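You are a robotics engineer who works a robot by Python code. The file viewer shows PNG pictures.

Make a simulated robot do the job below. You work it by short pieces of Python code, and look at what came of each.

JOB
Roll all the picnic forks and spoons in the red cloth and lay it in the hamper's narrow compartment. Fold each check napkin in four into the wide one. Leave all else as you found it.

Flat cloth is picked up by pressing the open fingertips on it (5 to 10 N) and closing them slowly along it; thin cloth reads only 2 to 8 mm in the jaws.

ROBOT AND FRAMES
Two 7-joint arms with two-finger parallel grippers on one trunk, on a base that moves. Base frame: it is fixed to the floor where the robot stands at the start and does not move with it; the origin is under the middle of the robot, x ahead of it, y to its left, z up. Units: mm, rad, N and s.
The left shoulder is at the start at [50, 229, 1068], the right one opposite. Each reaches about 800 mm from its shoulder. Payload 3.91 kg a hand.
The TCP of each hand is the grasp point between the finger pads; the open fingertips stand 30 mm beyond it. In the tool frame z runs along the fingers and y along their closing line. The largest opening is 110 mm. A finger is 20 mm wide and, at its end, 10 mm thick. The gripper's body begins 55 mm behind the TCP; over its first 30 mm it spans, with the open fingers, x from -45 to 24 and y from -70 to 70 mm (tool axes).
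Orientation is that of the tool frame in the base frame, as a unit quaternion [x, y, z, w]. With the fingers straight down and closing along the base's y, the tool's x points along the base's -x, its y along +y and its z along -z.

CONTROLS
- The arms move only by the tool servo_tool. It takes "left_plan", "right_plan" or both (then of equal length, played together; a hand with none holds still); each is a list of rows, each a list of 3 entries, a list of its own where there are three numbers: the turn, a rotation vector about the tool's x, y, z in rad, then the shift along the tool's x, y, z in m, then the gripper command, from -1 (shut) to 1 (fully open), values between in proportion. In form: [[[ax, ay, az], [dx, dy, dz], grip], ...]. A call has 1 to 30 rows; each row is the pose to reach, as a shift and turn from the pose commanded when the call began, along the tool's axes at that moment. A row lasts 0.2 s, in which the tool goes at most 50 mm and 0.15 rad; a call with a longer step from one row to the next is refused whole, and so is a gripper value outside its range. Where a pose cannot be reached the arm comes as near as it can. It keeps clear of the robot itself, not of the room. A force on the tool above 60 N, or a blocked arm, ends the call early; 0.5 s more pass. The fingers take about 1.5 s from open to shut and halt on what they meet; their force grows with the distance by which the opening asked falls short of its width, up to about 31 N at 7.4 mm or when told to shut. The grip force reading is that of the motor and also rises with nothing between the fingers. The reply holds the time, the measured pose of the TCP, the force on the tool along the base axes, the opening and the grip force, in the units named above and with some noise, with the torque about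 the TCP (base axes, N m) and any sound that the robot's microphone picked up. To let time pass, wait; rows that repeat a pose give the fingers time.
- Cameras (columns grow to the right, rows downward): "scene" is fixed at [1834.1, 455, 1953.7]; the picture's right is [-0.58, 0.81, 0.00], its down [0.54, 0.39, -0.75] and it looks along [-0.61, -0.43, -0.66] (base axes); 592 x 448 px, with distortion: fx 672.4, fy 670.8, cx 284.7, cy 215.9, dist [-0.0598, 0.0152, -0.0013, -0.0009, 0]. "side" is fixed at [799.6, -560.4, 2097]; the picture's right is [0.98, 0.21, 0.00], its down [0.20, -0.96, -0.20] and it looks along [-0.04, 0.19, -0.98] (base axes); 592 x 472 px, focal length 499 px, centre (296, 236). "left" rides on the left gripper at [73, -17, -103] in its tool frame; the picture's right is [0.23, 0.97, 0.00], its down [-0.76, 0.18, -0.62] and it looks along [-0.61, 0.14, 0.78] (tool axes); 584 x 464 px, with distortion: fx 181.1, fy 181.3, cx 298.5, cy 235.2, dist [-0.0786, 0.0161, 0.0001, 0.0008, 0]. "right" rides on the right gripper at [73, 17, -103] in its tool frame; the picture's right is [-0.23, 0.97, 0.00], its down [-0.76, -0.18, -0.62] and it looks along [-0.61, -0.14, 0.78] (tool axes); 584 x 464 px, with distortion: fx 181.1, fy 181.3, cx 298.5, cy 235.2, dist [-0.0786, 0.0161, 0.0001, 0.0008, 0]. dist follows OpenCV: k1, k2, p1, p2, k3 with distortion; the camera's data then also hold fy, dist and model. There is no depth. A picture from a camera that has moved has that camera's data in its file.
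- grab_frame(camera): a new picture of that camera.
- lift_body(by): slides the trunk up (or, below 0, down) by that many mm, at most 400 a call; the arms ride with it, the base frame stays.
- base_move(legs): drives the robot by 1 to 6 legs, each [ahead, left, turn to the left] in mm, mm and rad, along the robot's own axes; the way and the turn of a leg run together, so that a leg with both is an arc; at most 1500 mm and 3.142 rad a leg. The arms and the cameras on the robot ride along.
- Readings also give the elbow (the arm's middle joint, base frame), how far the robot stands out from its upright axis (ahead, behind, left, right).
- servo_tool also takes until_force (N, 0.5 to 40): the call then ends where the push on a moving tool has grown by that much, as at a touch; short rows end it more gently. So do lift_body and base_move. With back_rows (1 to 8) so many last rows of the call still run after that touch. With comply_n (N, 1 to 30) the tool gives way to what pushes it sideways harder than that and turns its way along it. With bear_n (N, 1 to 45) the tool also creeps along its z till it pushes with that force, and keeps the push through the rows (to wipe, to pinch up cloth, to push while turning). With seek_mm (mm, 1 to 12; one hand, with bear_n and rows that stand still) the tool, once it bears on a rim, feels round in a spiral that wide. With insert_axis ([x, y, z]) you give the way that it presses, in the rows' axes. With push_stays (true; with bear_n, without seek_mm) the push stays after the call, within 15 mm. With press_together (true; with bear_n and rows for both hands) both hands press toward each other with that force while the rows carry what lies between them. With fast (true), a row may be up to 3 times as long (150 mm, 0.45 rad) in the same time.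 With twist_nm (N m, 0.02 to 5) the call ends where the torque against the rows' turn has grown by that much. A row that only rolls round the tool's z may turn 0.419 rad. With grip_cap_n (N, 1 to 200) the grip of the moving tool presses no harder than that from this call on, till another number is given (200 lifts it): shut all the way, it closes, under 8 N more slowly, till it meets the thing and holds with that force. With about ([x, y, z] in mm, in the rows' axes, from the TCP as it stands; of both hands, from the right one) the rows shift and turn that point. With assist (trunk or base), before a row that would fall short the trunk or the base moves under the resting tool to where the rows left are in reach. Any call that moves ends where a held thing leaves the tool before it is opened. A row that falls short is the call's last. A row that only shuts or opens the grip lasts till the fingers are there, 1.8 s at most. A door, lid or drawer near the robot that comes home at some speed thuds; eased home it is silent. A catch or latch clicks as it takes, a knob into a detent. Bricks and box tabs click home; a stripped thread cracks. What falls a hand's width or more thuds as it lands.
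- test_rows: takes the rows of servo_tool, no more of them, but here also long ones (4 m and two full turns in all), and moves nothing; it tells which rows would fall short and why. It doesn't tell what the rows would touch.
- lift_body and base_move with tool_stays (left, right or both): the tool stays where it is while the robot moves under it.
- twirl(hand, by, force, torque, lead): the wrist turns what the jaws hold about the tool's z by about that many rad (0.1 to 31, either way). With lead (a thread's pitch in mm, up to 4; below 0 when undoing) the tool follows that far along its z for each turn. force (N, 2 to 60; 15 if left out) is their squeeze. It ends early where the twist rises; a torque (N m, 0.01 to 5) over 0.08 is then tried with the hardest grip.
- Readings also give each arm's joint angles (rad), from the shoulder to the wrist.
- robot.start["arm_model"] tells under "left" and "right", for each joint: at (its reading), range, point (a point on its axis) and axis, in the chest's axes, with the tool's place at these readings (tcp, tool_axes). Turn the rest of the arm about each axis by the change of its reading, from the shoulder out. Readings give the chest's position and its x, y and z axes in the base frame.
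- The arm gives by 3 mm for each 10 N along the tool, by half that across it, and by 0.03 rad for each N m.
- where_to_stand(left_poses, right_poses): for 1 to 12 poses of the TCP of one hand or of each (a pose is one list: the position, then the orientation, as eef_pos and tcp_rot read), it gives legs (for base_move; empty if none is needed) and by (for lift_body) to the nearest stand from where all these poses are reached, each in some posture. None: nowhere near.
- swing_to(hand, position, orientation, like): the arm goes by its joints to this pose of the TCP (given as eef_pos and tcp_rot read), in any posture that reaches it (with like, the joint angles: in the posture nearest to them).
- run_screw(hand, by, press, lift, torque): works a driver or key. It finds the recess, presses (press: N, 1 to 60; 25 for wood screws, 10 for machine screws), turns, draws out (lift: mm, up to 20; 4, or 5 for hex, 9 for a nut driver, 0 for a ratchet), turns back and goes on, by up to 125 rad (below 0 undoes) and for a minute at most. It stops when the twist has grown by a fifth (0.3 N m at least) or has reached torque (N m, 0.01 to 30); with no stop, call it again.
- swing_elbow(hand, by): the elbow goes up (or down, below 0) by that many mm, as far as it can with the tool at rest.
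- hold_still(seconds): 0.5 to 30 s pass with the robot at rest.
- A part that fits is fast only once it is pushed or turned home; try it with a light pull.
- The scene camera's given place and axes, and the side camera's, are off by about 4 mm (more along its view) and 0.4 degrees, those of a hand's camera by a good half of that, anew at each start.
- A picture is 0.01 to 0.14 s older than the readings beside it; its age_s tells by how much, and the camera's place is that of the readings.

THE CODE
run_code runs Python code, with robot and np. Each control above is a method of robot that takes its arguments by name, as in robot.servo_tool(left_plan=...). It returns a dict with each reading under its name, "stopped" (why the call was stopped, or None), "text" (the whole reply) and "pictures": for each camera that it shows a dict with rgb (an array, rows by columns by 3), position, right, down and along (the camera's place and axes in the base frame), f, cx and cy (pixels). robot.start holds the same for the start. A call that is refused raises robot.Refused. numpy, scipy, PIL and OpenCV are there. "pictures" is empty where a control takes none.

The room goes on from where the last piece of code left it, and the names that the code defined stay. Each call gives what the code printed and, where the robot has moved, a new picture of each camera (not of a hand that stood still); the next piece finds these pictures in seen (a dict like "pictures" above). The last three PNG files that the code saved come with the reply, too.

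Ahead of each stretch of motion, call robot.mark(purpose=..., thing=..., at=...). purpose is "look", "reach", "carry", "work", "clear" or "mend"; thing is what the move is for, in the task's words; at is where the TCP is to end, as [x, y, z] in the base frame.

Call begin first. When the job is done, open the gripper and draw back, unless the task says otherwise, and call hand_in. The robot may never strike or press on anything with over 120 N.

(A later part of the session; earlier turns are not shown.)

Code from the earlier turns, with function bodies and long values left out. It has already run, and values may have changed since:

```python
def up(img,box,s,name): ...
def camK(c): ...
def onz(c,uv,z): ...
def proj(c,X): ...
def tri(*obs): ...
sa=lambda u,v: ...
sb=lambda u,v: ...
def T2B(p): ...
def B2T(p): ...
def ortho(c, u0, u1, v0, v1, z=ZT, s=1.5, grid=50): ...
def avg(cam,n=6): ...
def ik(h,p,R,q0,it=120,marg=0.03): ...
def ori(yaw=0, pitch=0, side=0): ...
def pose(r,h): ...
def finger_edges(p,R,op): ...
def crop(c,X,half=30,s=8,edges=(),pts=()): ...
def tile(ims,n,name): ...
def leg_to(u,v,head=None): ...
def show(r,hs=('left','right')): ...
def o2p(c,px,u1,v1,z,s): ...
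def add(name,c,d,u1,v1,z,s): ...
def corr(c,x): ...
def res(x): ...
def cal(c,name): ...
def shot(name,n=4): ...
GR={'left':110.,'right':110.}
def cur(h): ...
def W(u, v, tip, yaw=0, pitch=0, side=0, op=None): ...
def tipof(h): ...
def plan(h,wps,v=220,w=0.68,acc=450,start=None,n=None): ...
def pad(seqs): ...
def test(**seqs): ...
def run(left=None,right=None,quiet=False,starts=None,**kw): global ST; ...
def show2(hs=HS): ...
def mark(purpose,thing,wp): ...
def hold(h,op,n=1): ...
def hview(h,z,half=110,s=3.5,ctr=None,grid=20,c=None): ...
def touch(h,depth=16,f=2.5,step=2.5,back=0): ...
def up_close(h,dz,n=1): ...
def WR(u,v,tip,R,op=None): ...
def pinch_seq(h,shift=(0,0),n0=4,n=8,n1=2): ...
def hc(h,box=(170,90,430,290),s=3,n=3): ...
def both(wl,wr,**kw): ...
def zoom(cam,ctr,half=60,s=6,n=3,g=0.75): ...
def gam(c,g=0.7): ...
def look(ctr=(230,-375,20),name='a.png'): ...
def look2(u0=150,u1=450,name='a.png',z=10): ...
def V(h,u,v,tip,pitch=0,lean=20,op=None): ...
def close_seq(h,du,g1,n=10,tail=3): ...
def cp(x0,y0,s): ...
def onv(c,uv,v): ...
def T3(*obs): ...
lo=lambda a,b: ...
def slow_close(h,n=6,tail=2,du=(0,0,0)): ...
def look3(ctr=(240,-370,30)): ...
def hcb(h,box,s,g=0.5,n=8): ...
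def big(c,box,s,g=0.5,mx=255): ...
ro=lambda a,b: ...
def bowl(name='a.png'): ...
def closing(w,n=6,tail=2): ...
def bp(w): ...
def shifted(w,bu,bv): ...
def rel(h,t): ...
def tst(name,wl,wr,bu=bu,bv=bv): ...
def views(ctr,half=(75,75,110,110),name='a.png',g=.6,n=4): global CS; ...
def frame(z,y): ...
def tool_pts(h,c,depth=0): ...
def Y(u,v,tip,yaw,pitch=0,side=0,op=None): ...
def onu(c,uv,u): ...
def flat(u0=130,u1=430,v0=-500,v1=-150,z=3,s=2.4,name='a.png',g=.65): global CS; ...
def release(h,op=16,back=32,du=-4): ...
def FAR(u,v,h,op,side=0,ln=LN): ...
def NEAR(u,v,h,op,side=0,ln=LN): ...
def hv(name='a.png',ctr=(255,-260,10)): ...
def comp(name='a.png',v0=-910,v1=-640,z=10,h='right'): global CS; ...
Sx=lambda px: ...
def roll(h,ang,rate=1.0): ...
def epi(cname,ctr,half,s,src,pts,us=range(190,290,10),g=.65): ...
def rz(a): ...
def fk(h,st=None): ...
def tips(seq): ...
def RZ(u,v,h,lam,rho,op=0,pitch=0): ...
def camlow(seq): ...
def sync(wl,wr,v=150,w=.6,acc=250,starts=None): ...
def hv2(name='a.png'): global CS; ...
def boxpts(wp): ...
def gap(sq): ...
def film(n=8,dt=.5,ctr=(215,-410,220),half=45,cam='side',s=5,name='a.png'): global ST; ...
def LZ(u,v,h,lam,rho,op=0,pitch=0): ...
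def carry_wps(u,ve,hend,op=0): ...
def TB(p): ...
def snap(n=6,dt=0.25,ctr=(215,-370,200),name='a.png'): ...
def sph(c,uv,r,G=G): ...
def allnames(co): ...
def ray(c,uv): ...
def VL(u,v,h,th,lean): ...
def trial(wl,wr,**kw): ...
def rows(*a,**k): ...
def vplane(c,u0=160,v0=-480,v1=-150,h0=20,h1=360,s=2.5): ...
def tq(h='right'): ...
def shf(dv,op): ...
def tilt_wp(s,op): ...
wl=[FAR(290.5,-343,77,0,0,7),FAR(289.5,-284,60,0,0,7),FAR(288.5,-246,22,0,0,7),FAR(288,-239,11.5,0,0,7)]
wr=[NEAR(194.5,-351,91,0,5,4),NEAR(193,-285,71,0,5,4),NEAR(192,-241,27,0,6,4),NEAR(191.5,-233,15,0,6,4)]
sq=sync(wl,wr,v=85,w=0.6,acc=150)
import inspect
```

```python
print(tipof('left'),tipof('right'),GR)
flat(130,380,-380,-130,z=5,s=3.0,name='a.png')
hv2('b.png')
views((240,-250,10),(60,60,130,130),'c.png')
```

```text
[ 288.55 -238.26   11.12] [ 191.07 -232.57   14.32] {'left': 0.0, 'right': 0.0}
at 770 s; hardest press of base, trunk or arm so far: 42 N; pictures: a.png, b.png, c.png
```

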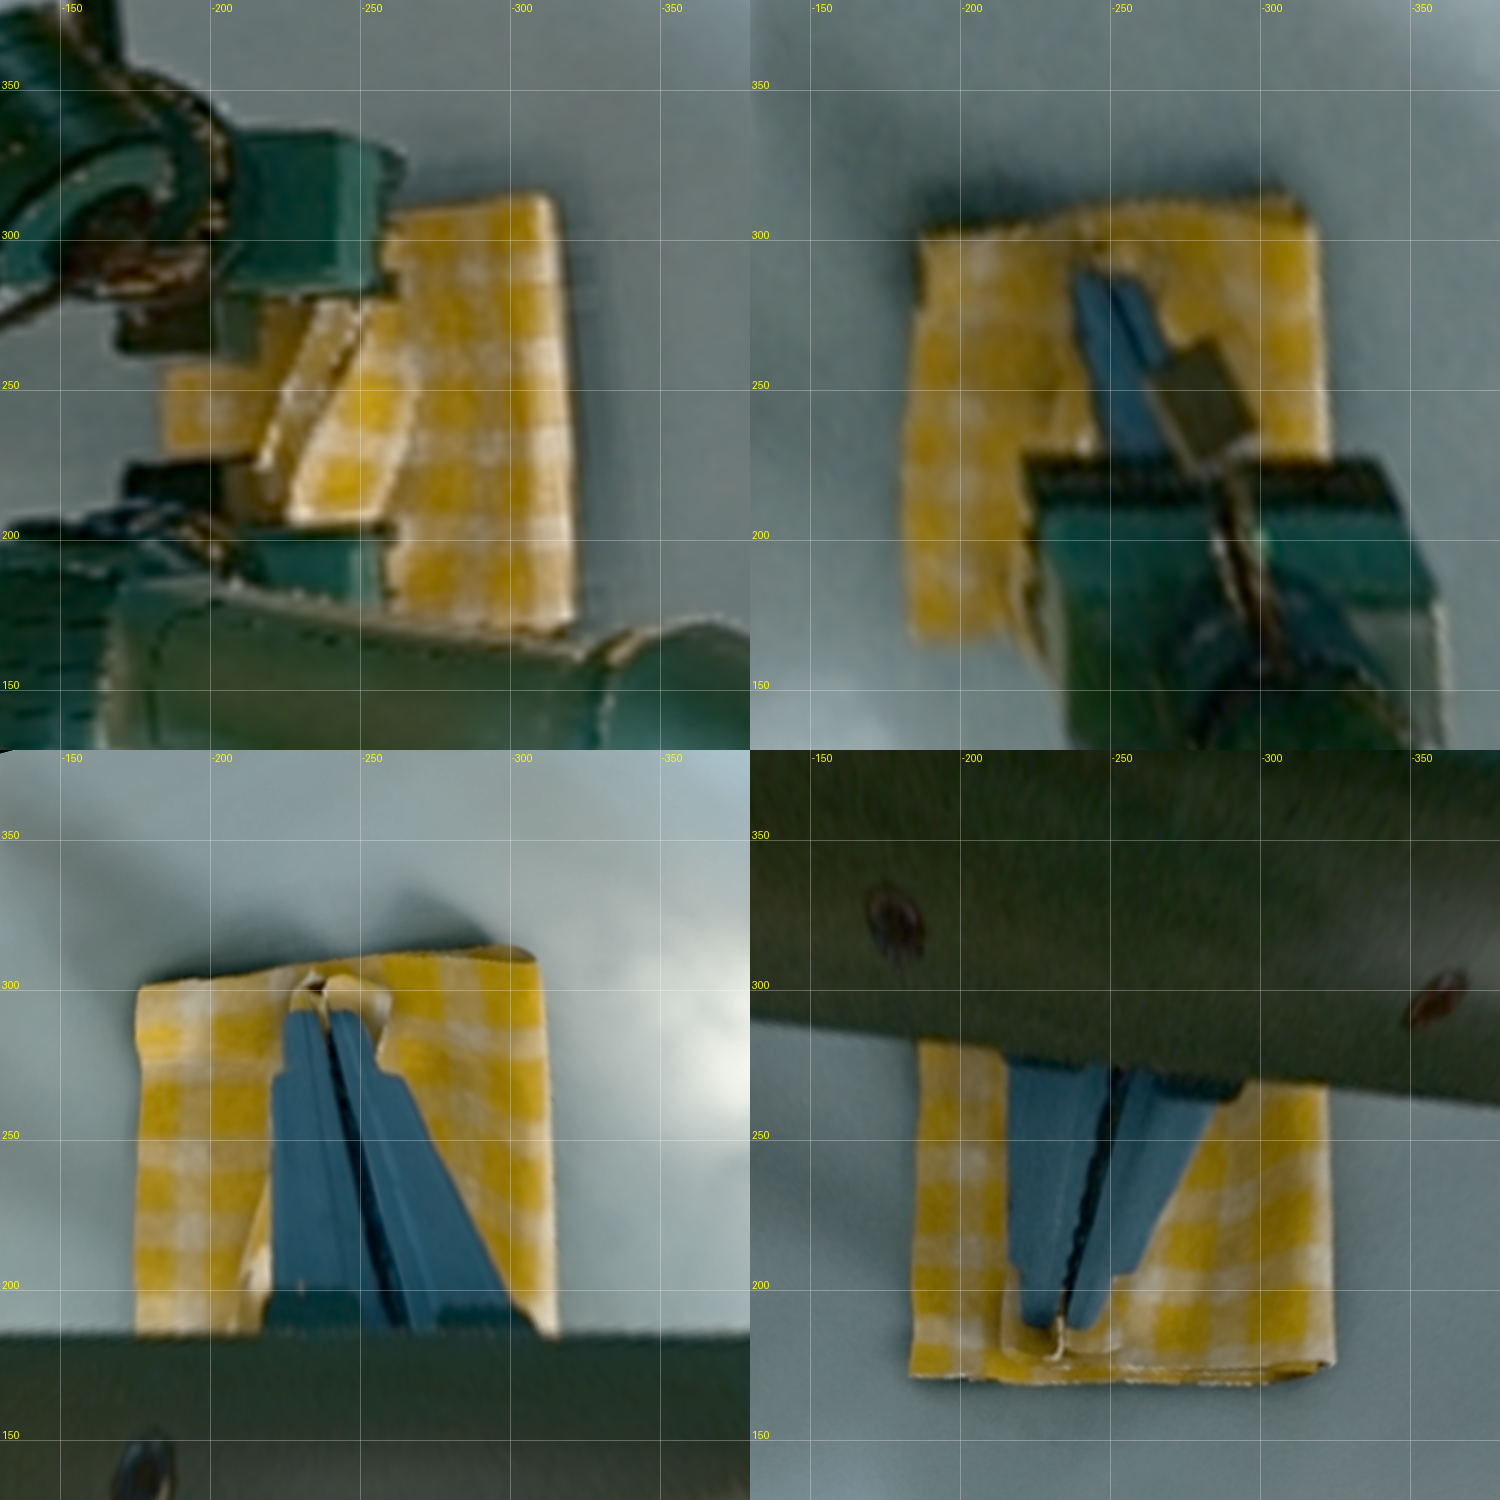

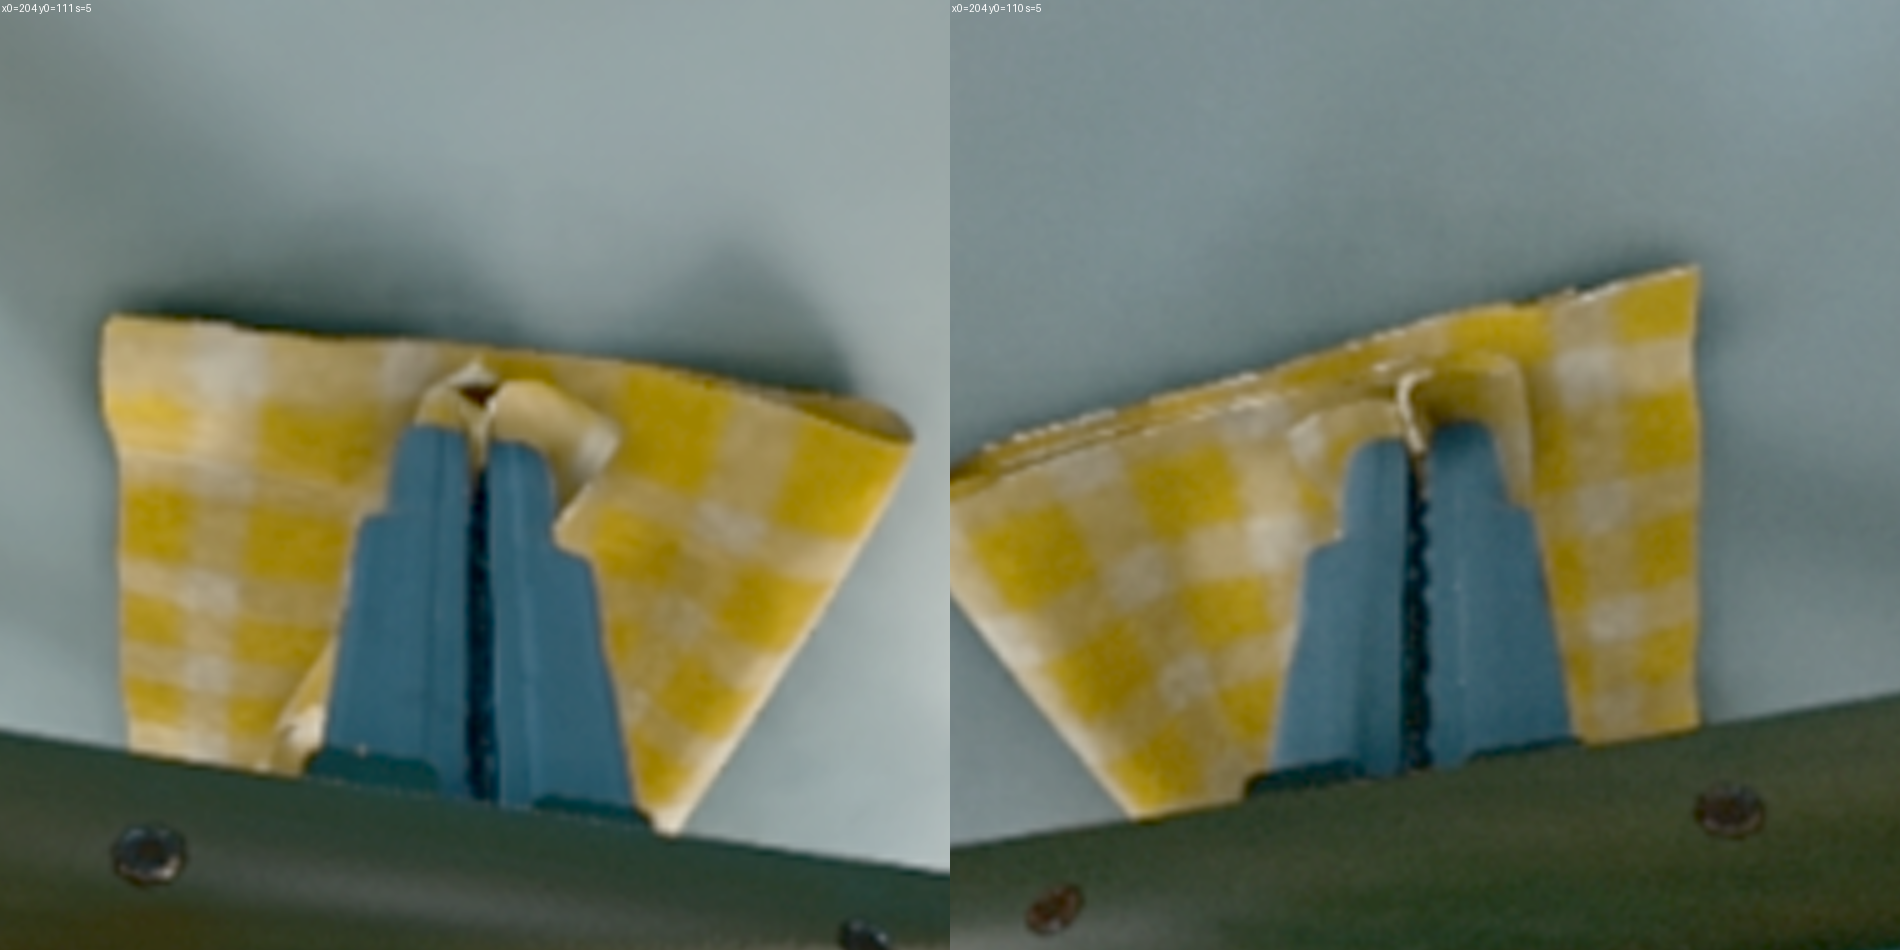

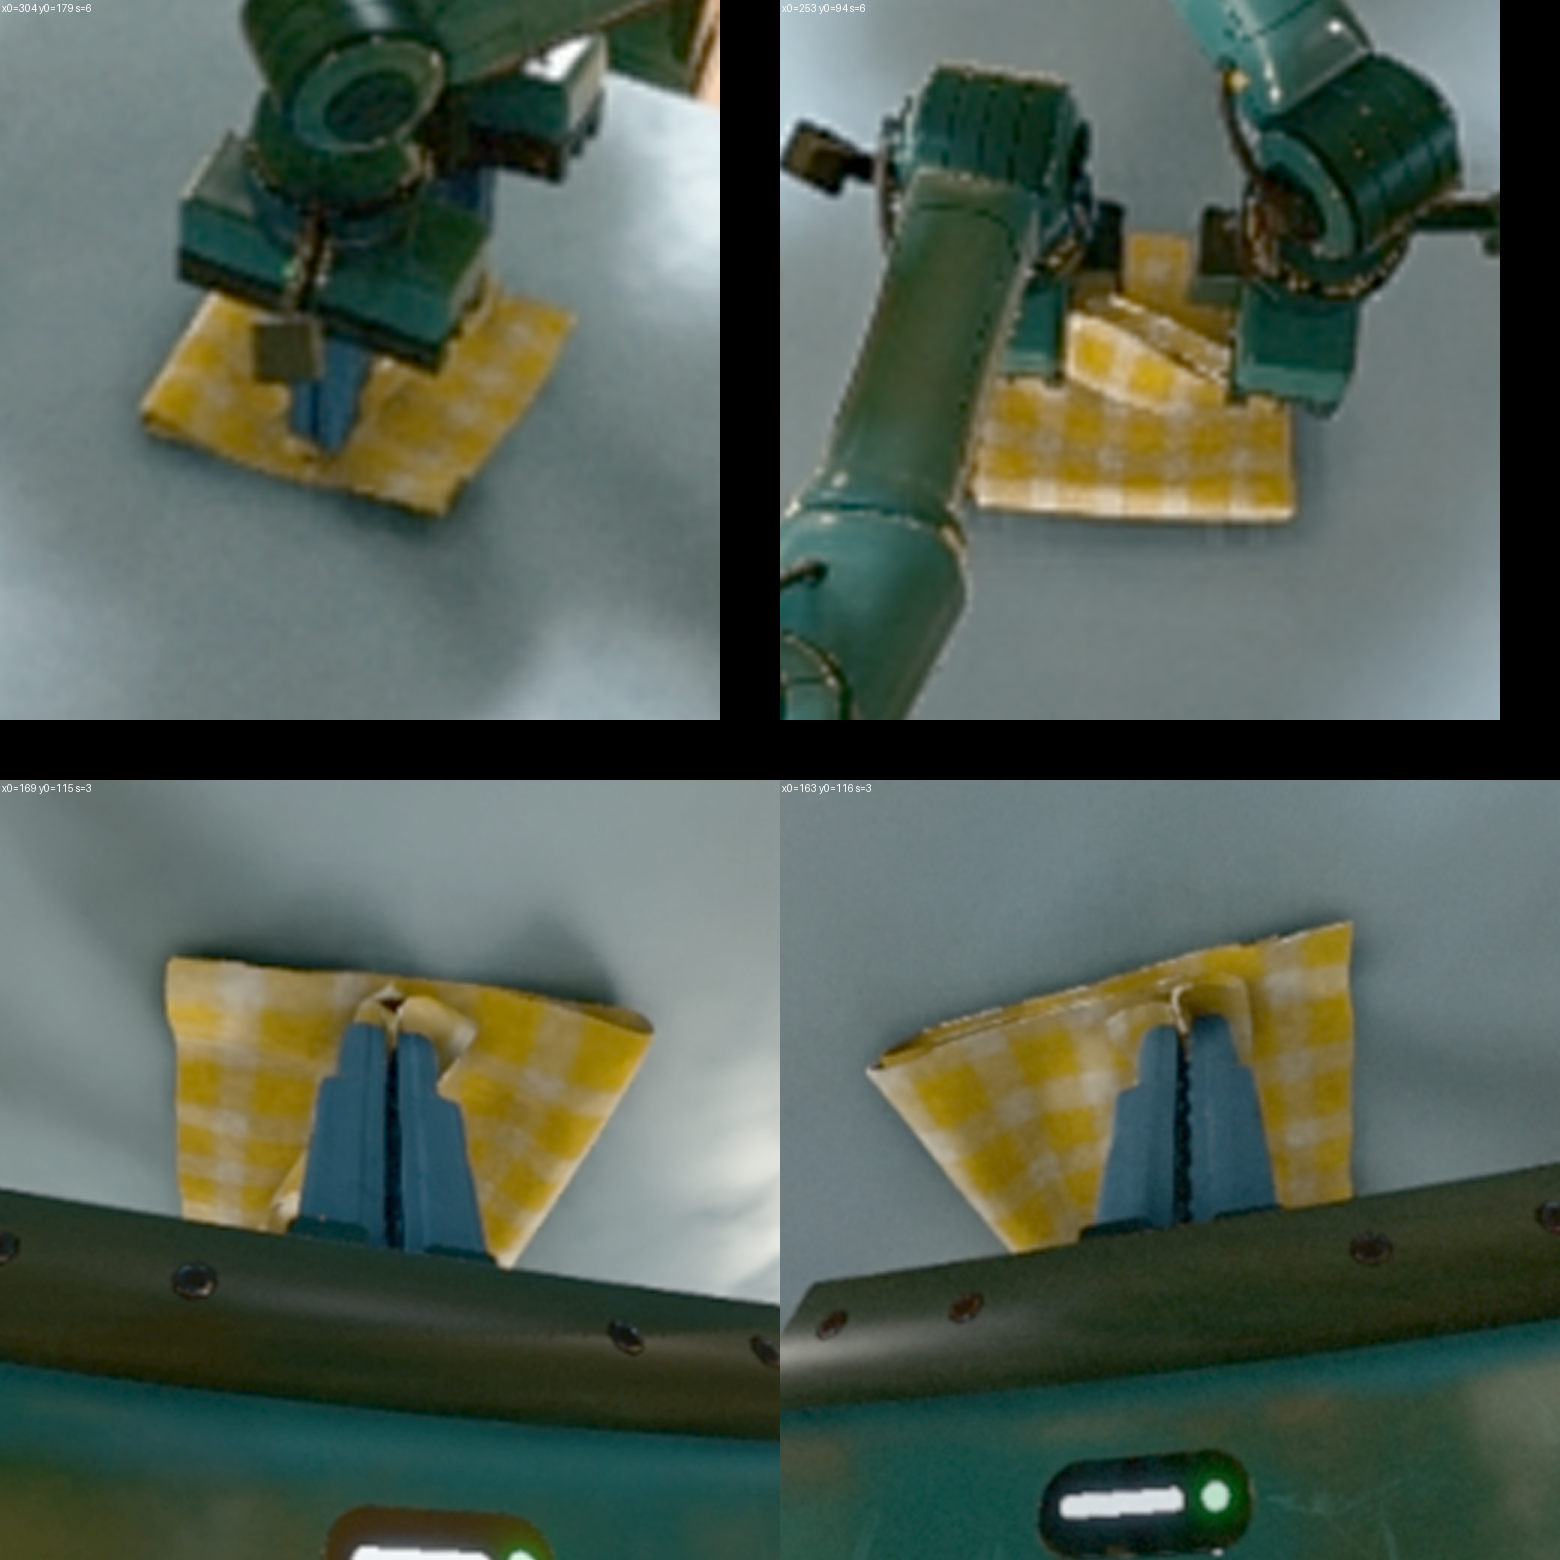

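```python
L0=cur('left');R0_=cur('right')
relL=[FAR(288.5,-238.5+17*(i+1)/7,11,40*(i+1)/7,0,7) for i in range(7)]
relR=[NEAR(191,-232.6+17*(i+1)/7,14.3+1.5*(i+1)/7,40*(i+1)/7,6+6*(i+1)/7,4) for i in range(7)]
wl=[FAR(288.5,-220,60,40,0,7),W(315,-185,95,178,-2,-4,38),W(345,-140,110,172,10,-8,36)]
wr=[NEAR(190,-216,60,40,10,4),W(186,-275,82,4,5,13,36),W(235,-306,55,4,0,6,34)]
sq=sync(wl,wr,v=170,w=0.65,acc=350,starts={'left':relL[-1],'right':relR[-1]})
SQ={'left':relL+sq['left'],'right':relR+sq['right']}
print(gap(SQ))
test(**SQ)
print(tips(SQ['right']).round(0))
```

```text
[25, 25, 25, 26, 26, 27, 27, 27, 27, 29, 41, 51, 41, 48, 56]
15 rows: every row is in reach
[[ 191. -230.   15.]
 [ 191. -228.   15.]
 [ 191. -225.   15.]
 [ 191. -223.   15.]
 [ 191. -220.   15.]
 [ 191. -218.   16.]
 [ 191. -216.   16.]
 [ 191. -216.   26.]
 [ 191. -216.   47.]
 [ 189. -226.   69.]
 [ 187. -255.   79.]
 [ 187. -281.   81.]
 [ 208. -297.   71.]
 [ 227. -304.   60.]
 [ 235. -306.   55.]]
at 770 s; hardest press of base, trunk or arm so far: 42 N; pictures: scene, side
```

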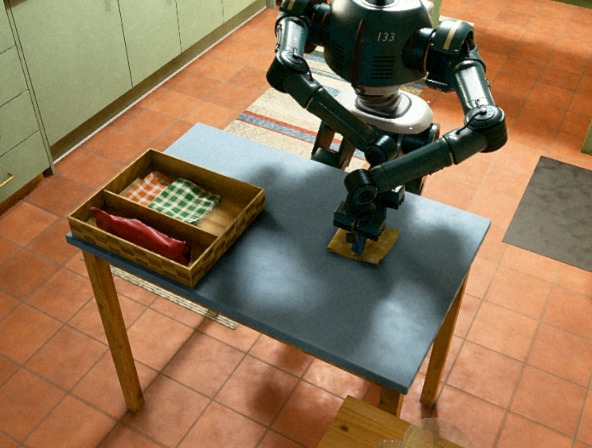

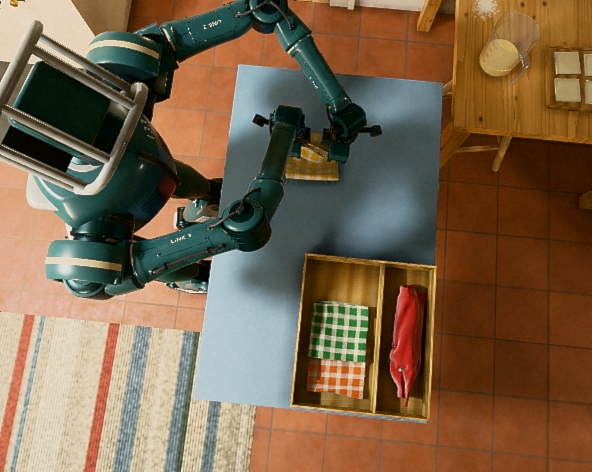

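```python
mark('clear','yellow check napkin',wr[-1])
run(**SQ)
flat(130,380,-380,-130,z=5,s=3.0,name='a.png')
views((240,-250,10),(50,50,110,130),'c.png')
```

```text
t 773.8 stopped: None ["left joints allow a turn about the tool's z of: [3.316, -2.618]", "right joints allow a turn about the tool's z of: [4.887, -1.047]", 'hardest press of base, trunk or arm so far: 42 N', 'stops so far: 1']
  left tip [ 345.5 -139.5  109.6] z [ 0.17 -0.14 -0.98] y [-0.13 -0.98  0.11] F [-0.2 -0.5  1. ] op 36.9 gf 0.1 q [ 1.72  0.9  -1.8   1.48 -1.44  1.25  0.43]
  right tip [ 235.4 -307.    54.1] z [-0.    0.1  -0.99] y [-0.07  0.99  0.1 ] F [ 0.4 -0.8 -0.2] op 35.6 gf 0.0 q [ 1.68 -0.11 -1.91  1.25 -1.31  1.17 -1.91]
at 774 s; hardest press of base, trunk or arm so far: 42 N; pictures: scene, right, left, side, a.png, c.png
```

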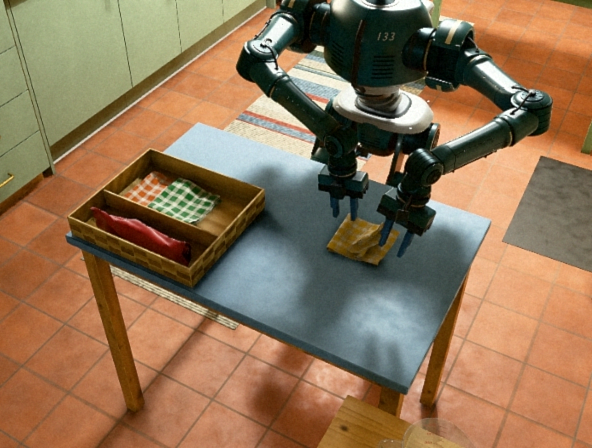

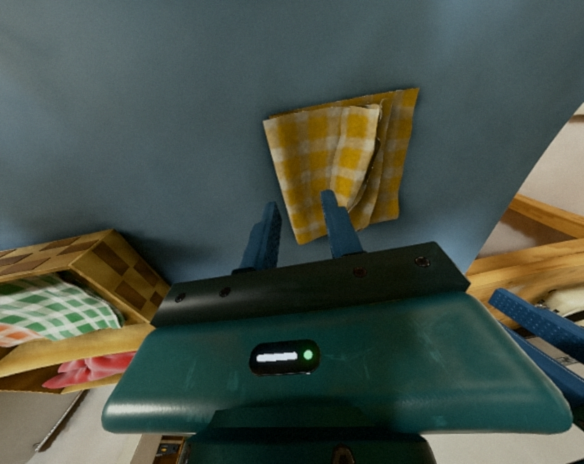

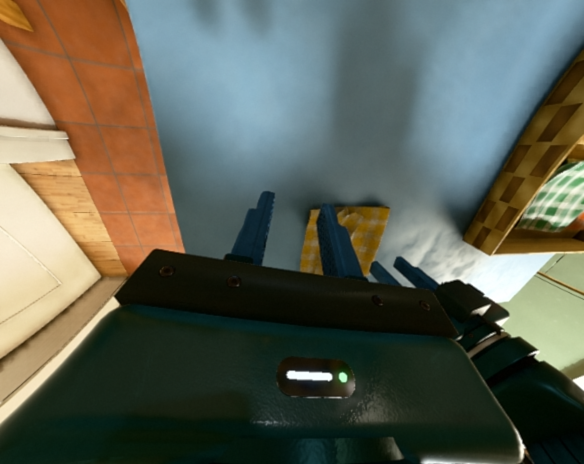

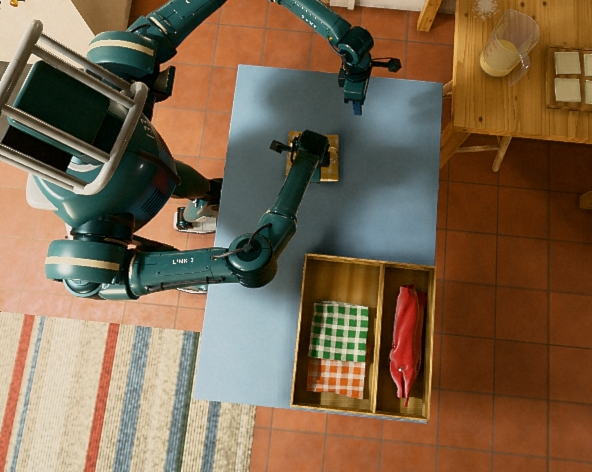

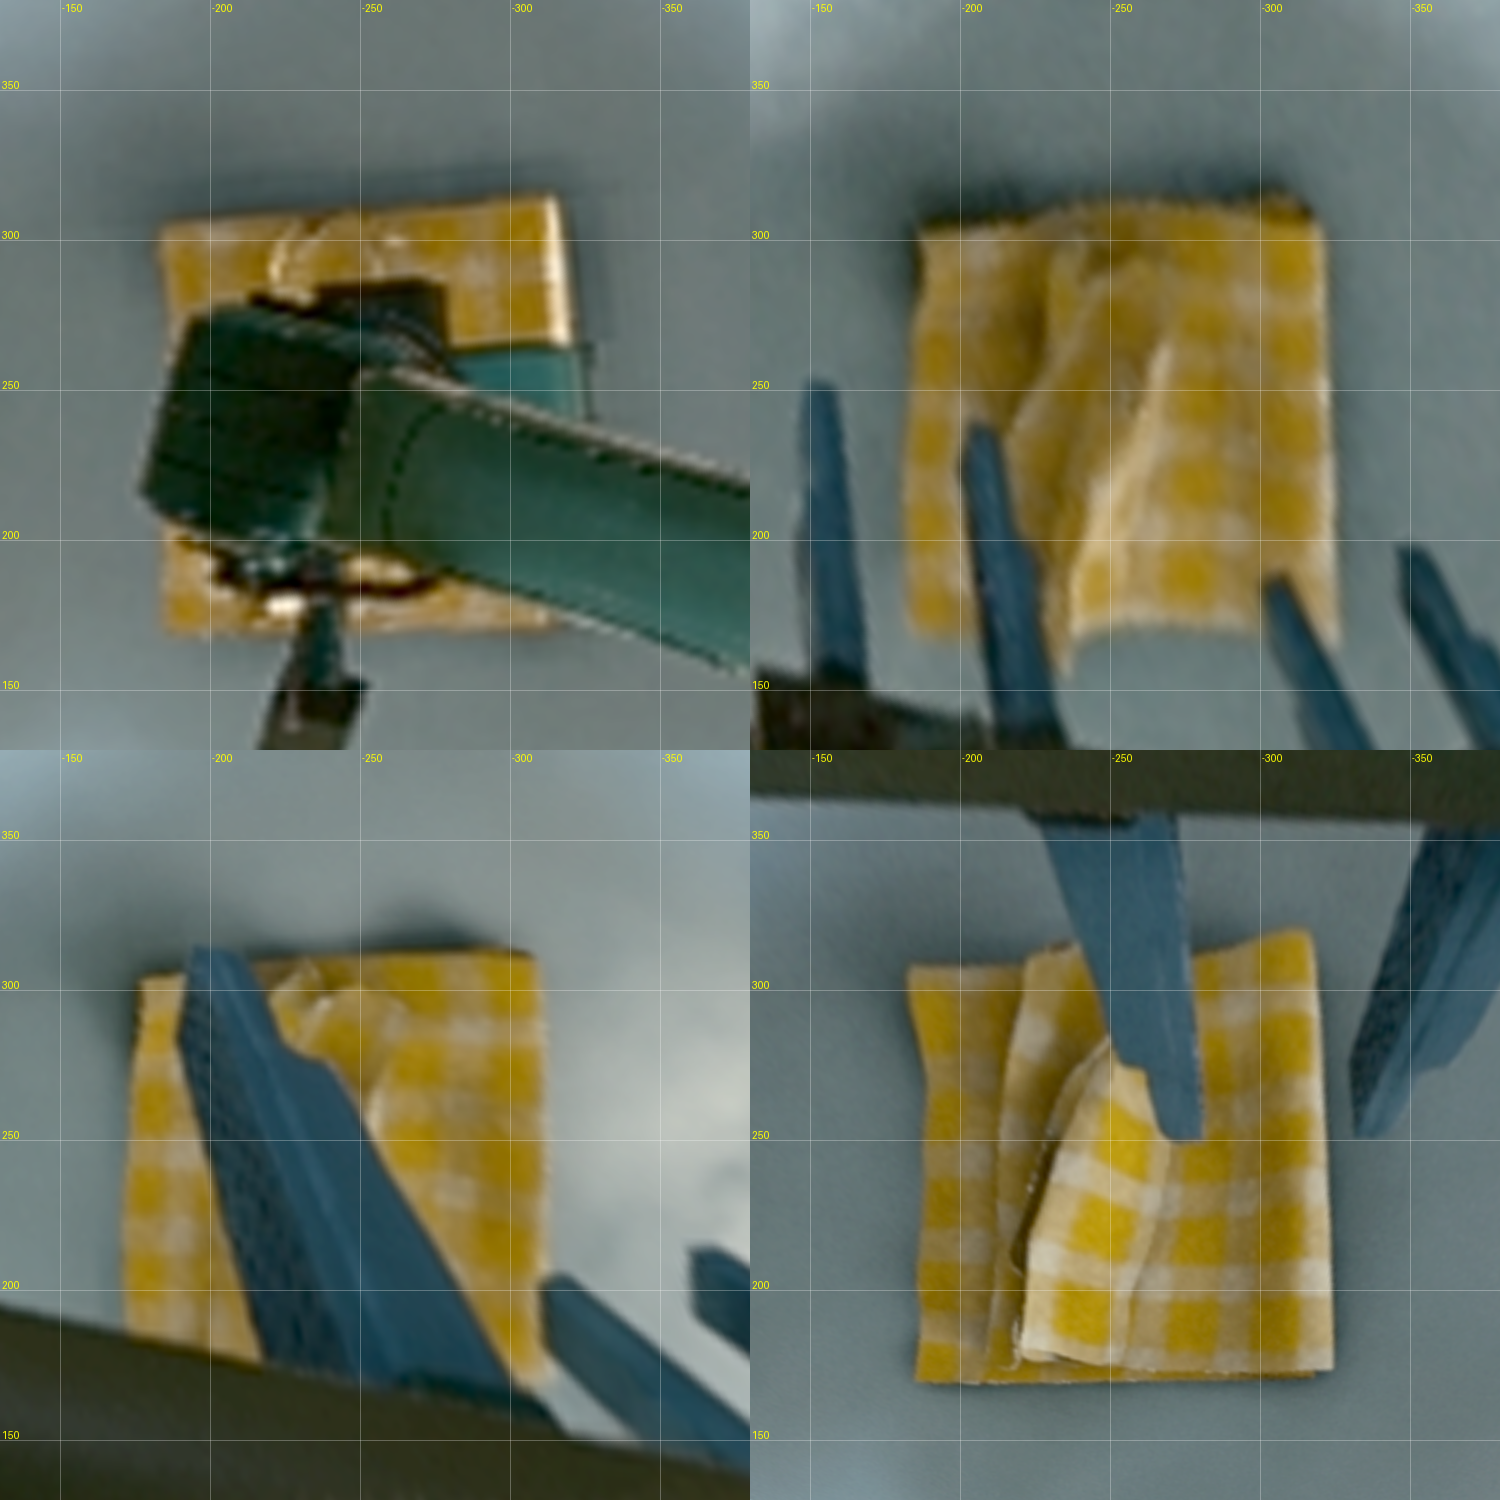

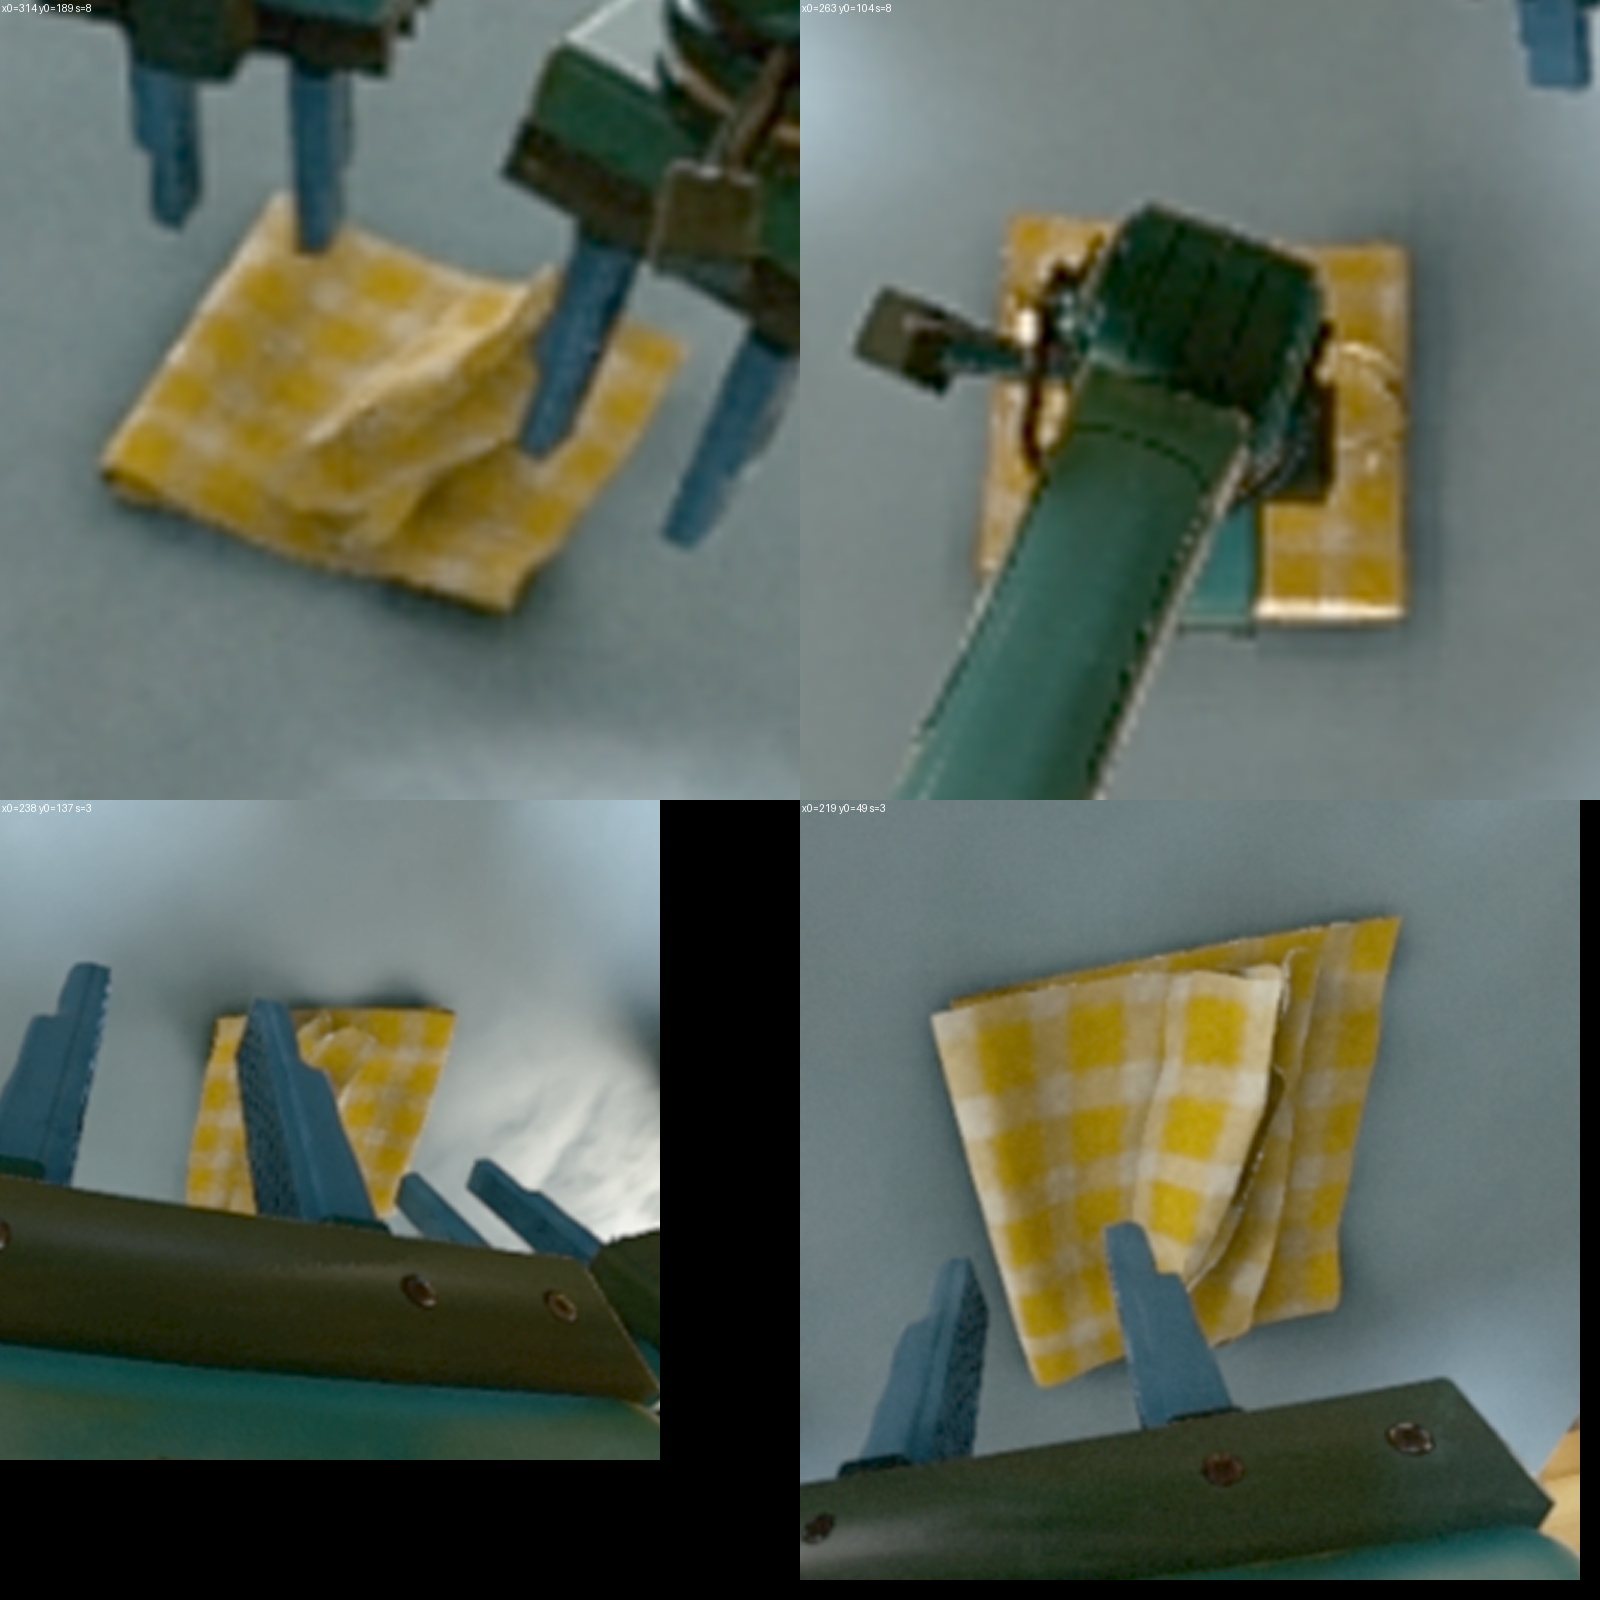

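```python
c=shot('right',4)
tile([crop(gam(c,.6),TB((240,-245,10)),85,8)],1,'a.png')
c2=shot('scene',8)
tile([crop(gam(c2,.6),TB((240,-250,10)),42,16)],1,'b.png')
c3=shot('left',4)
tile([crop(gam(c3,.6),TB((270,-245,10)),55,12)],1,'c.png')
```

```text
at 774 s; hardest press of base, trunk or arm so far: 42 N; pictures: a.png, b.png, c.png
```

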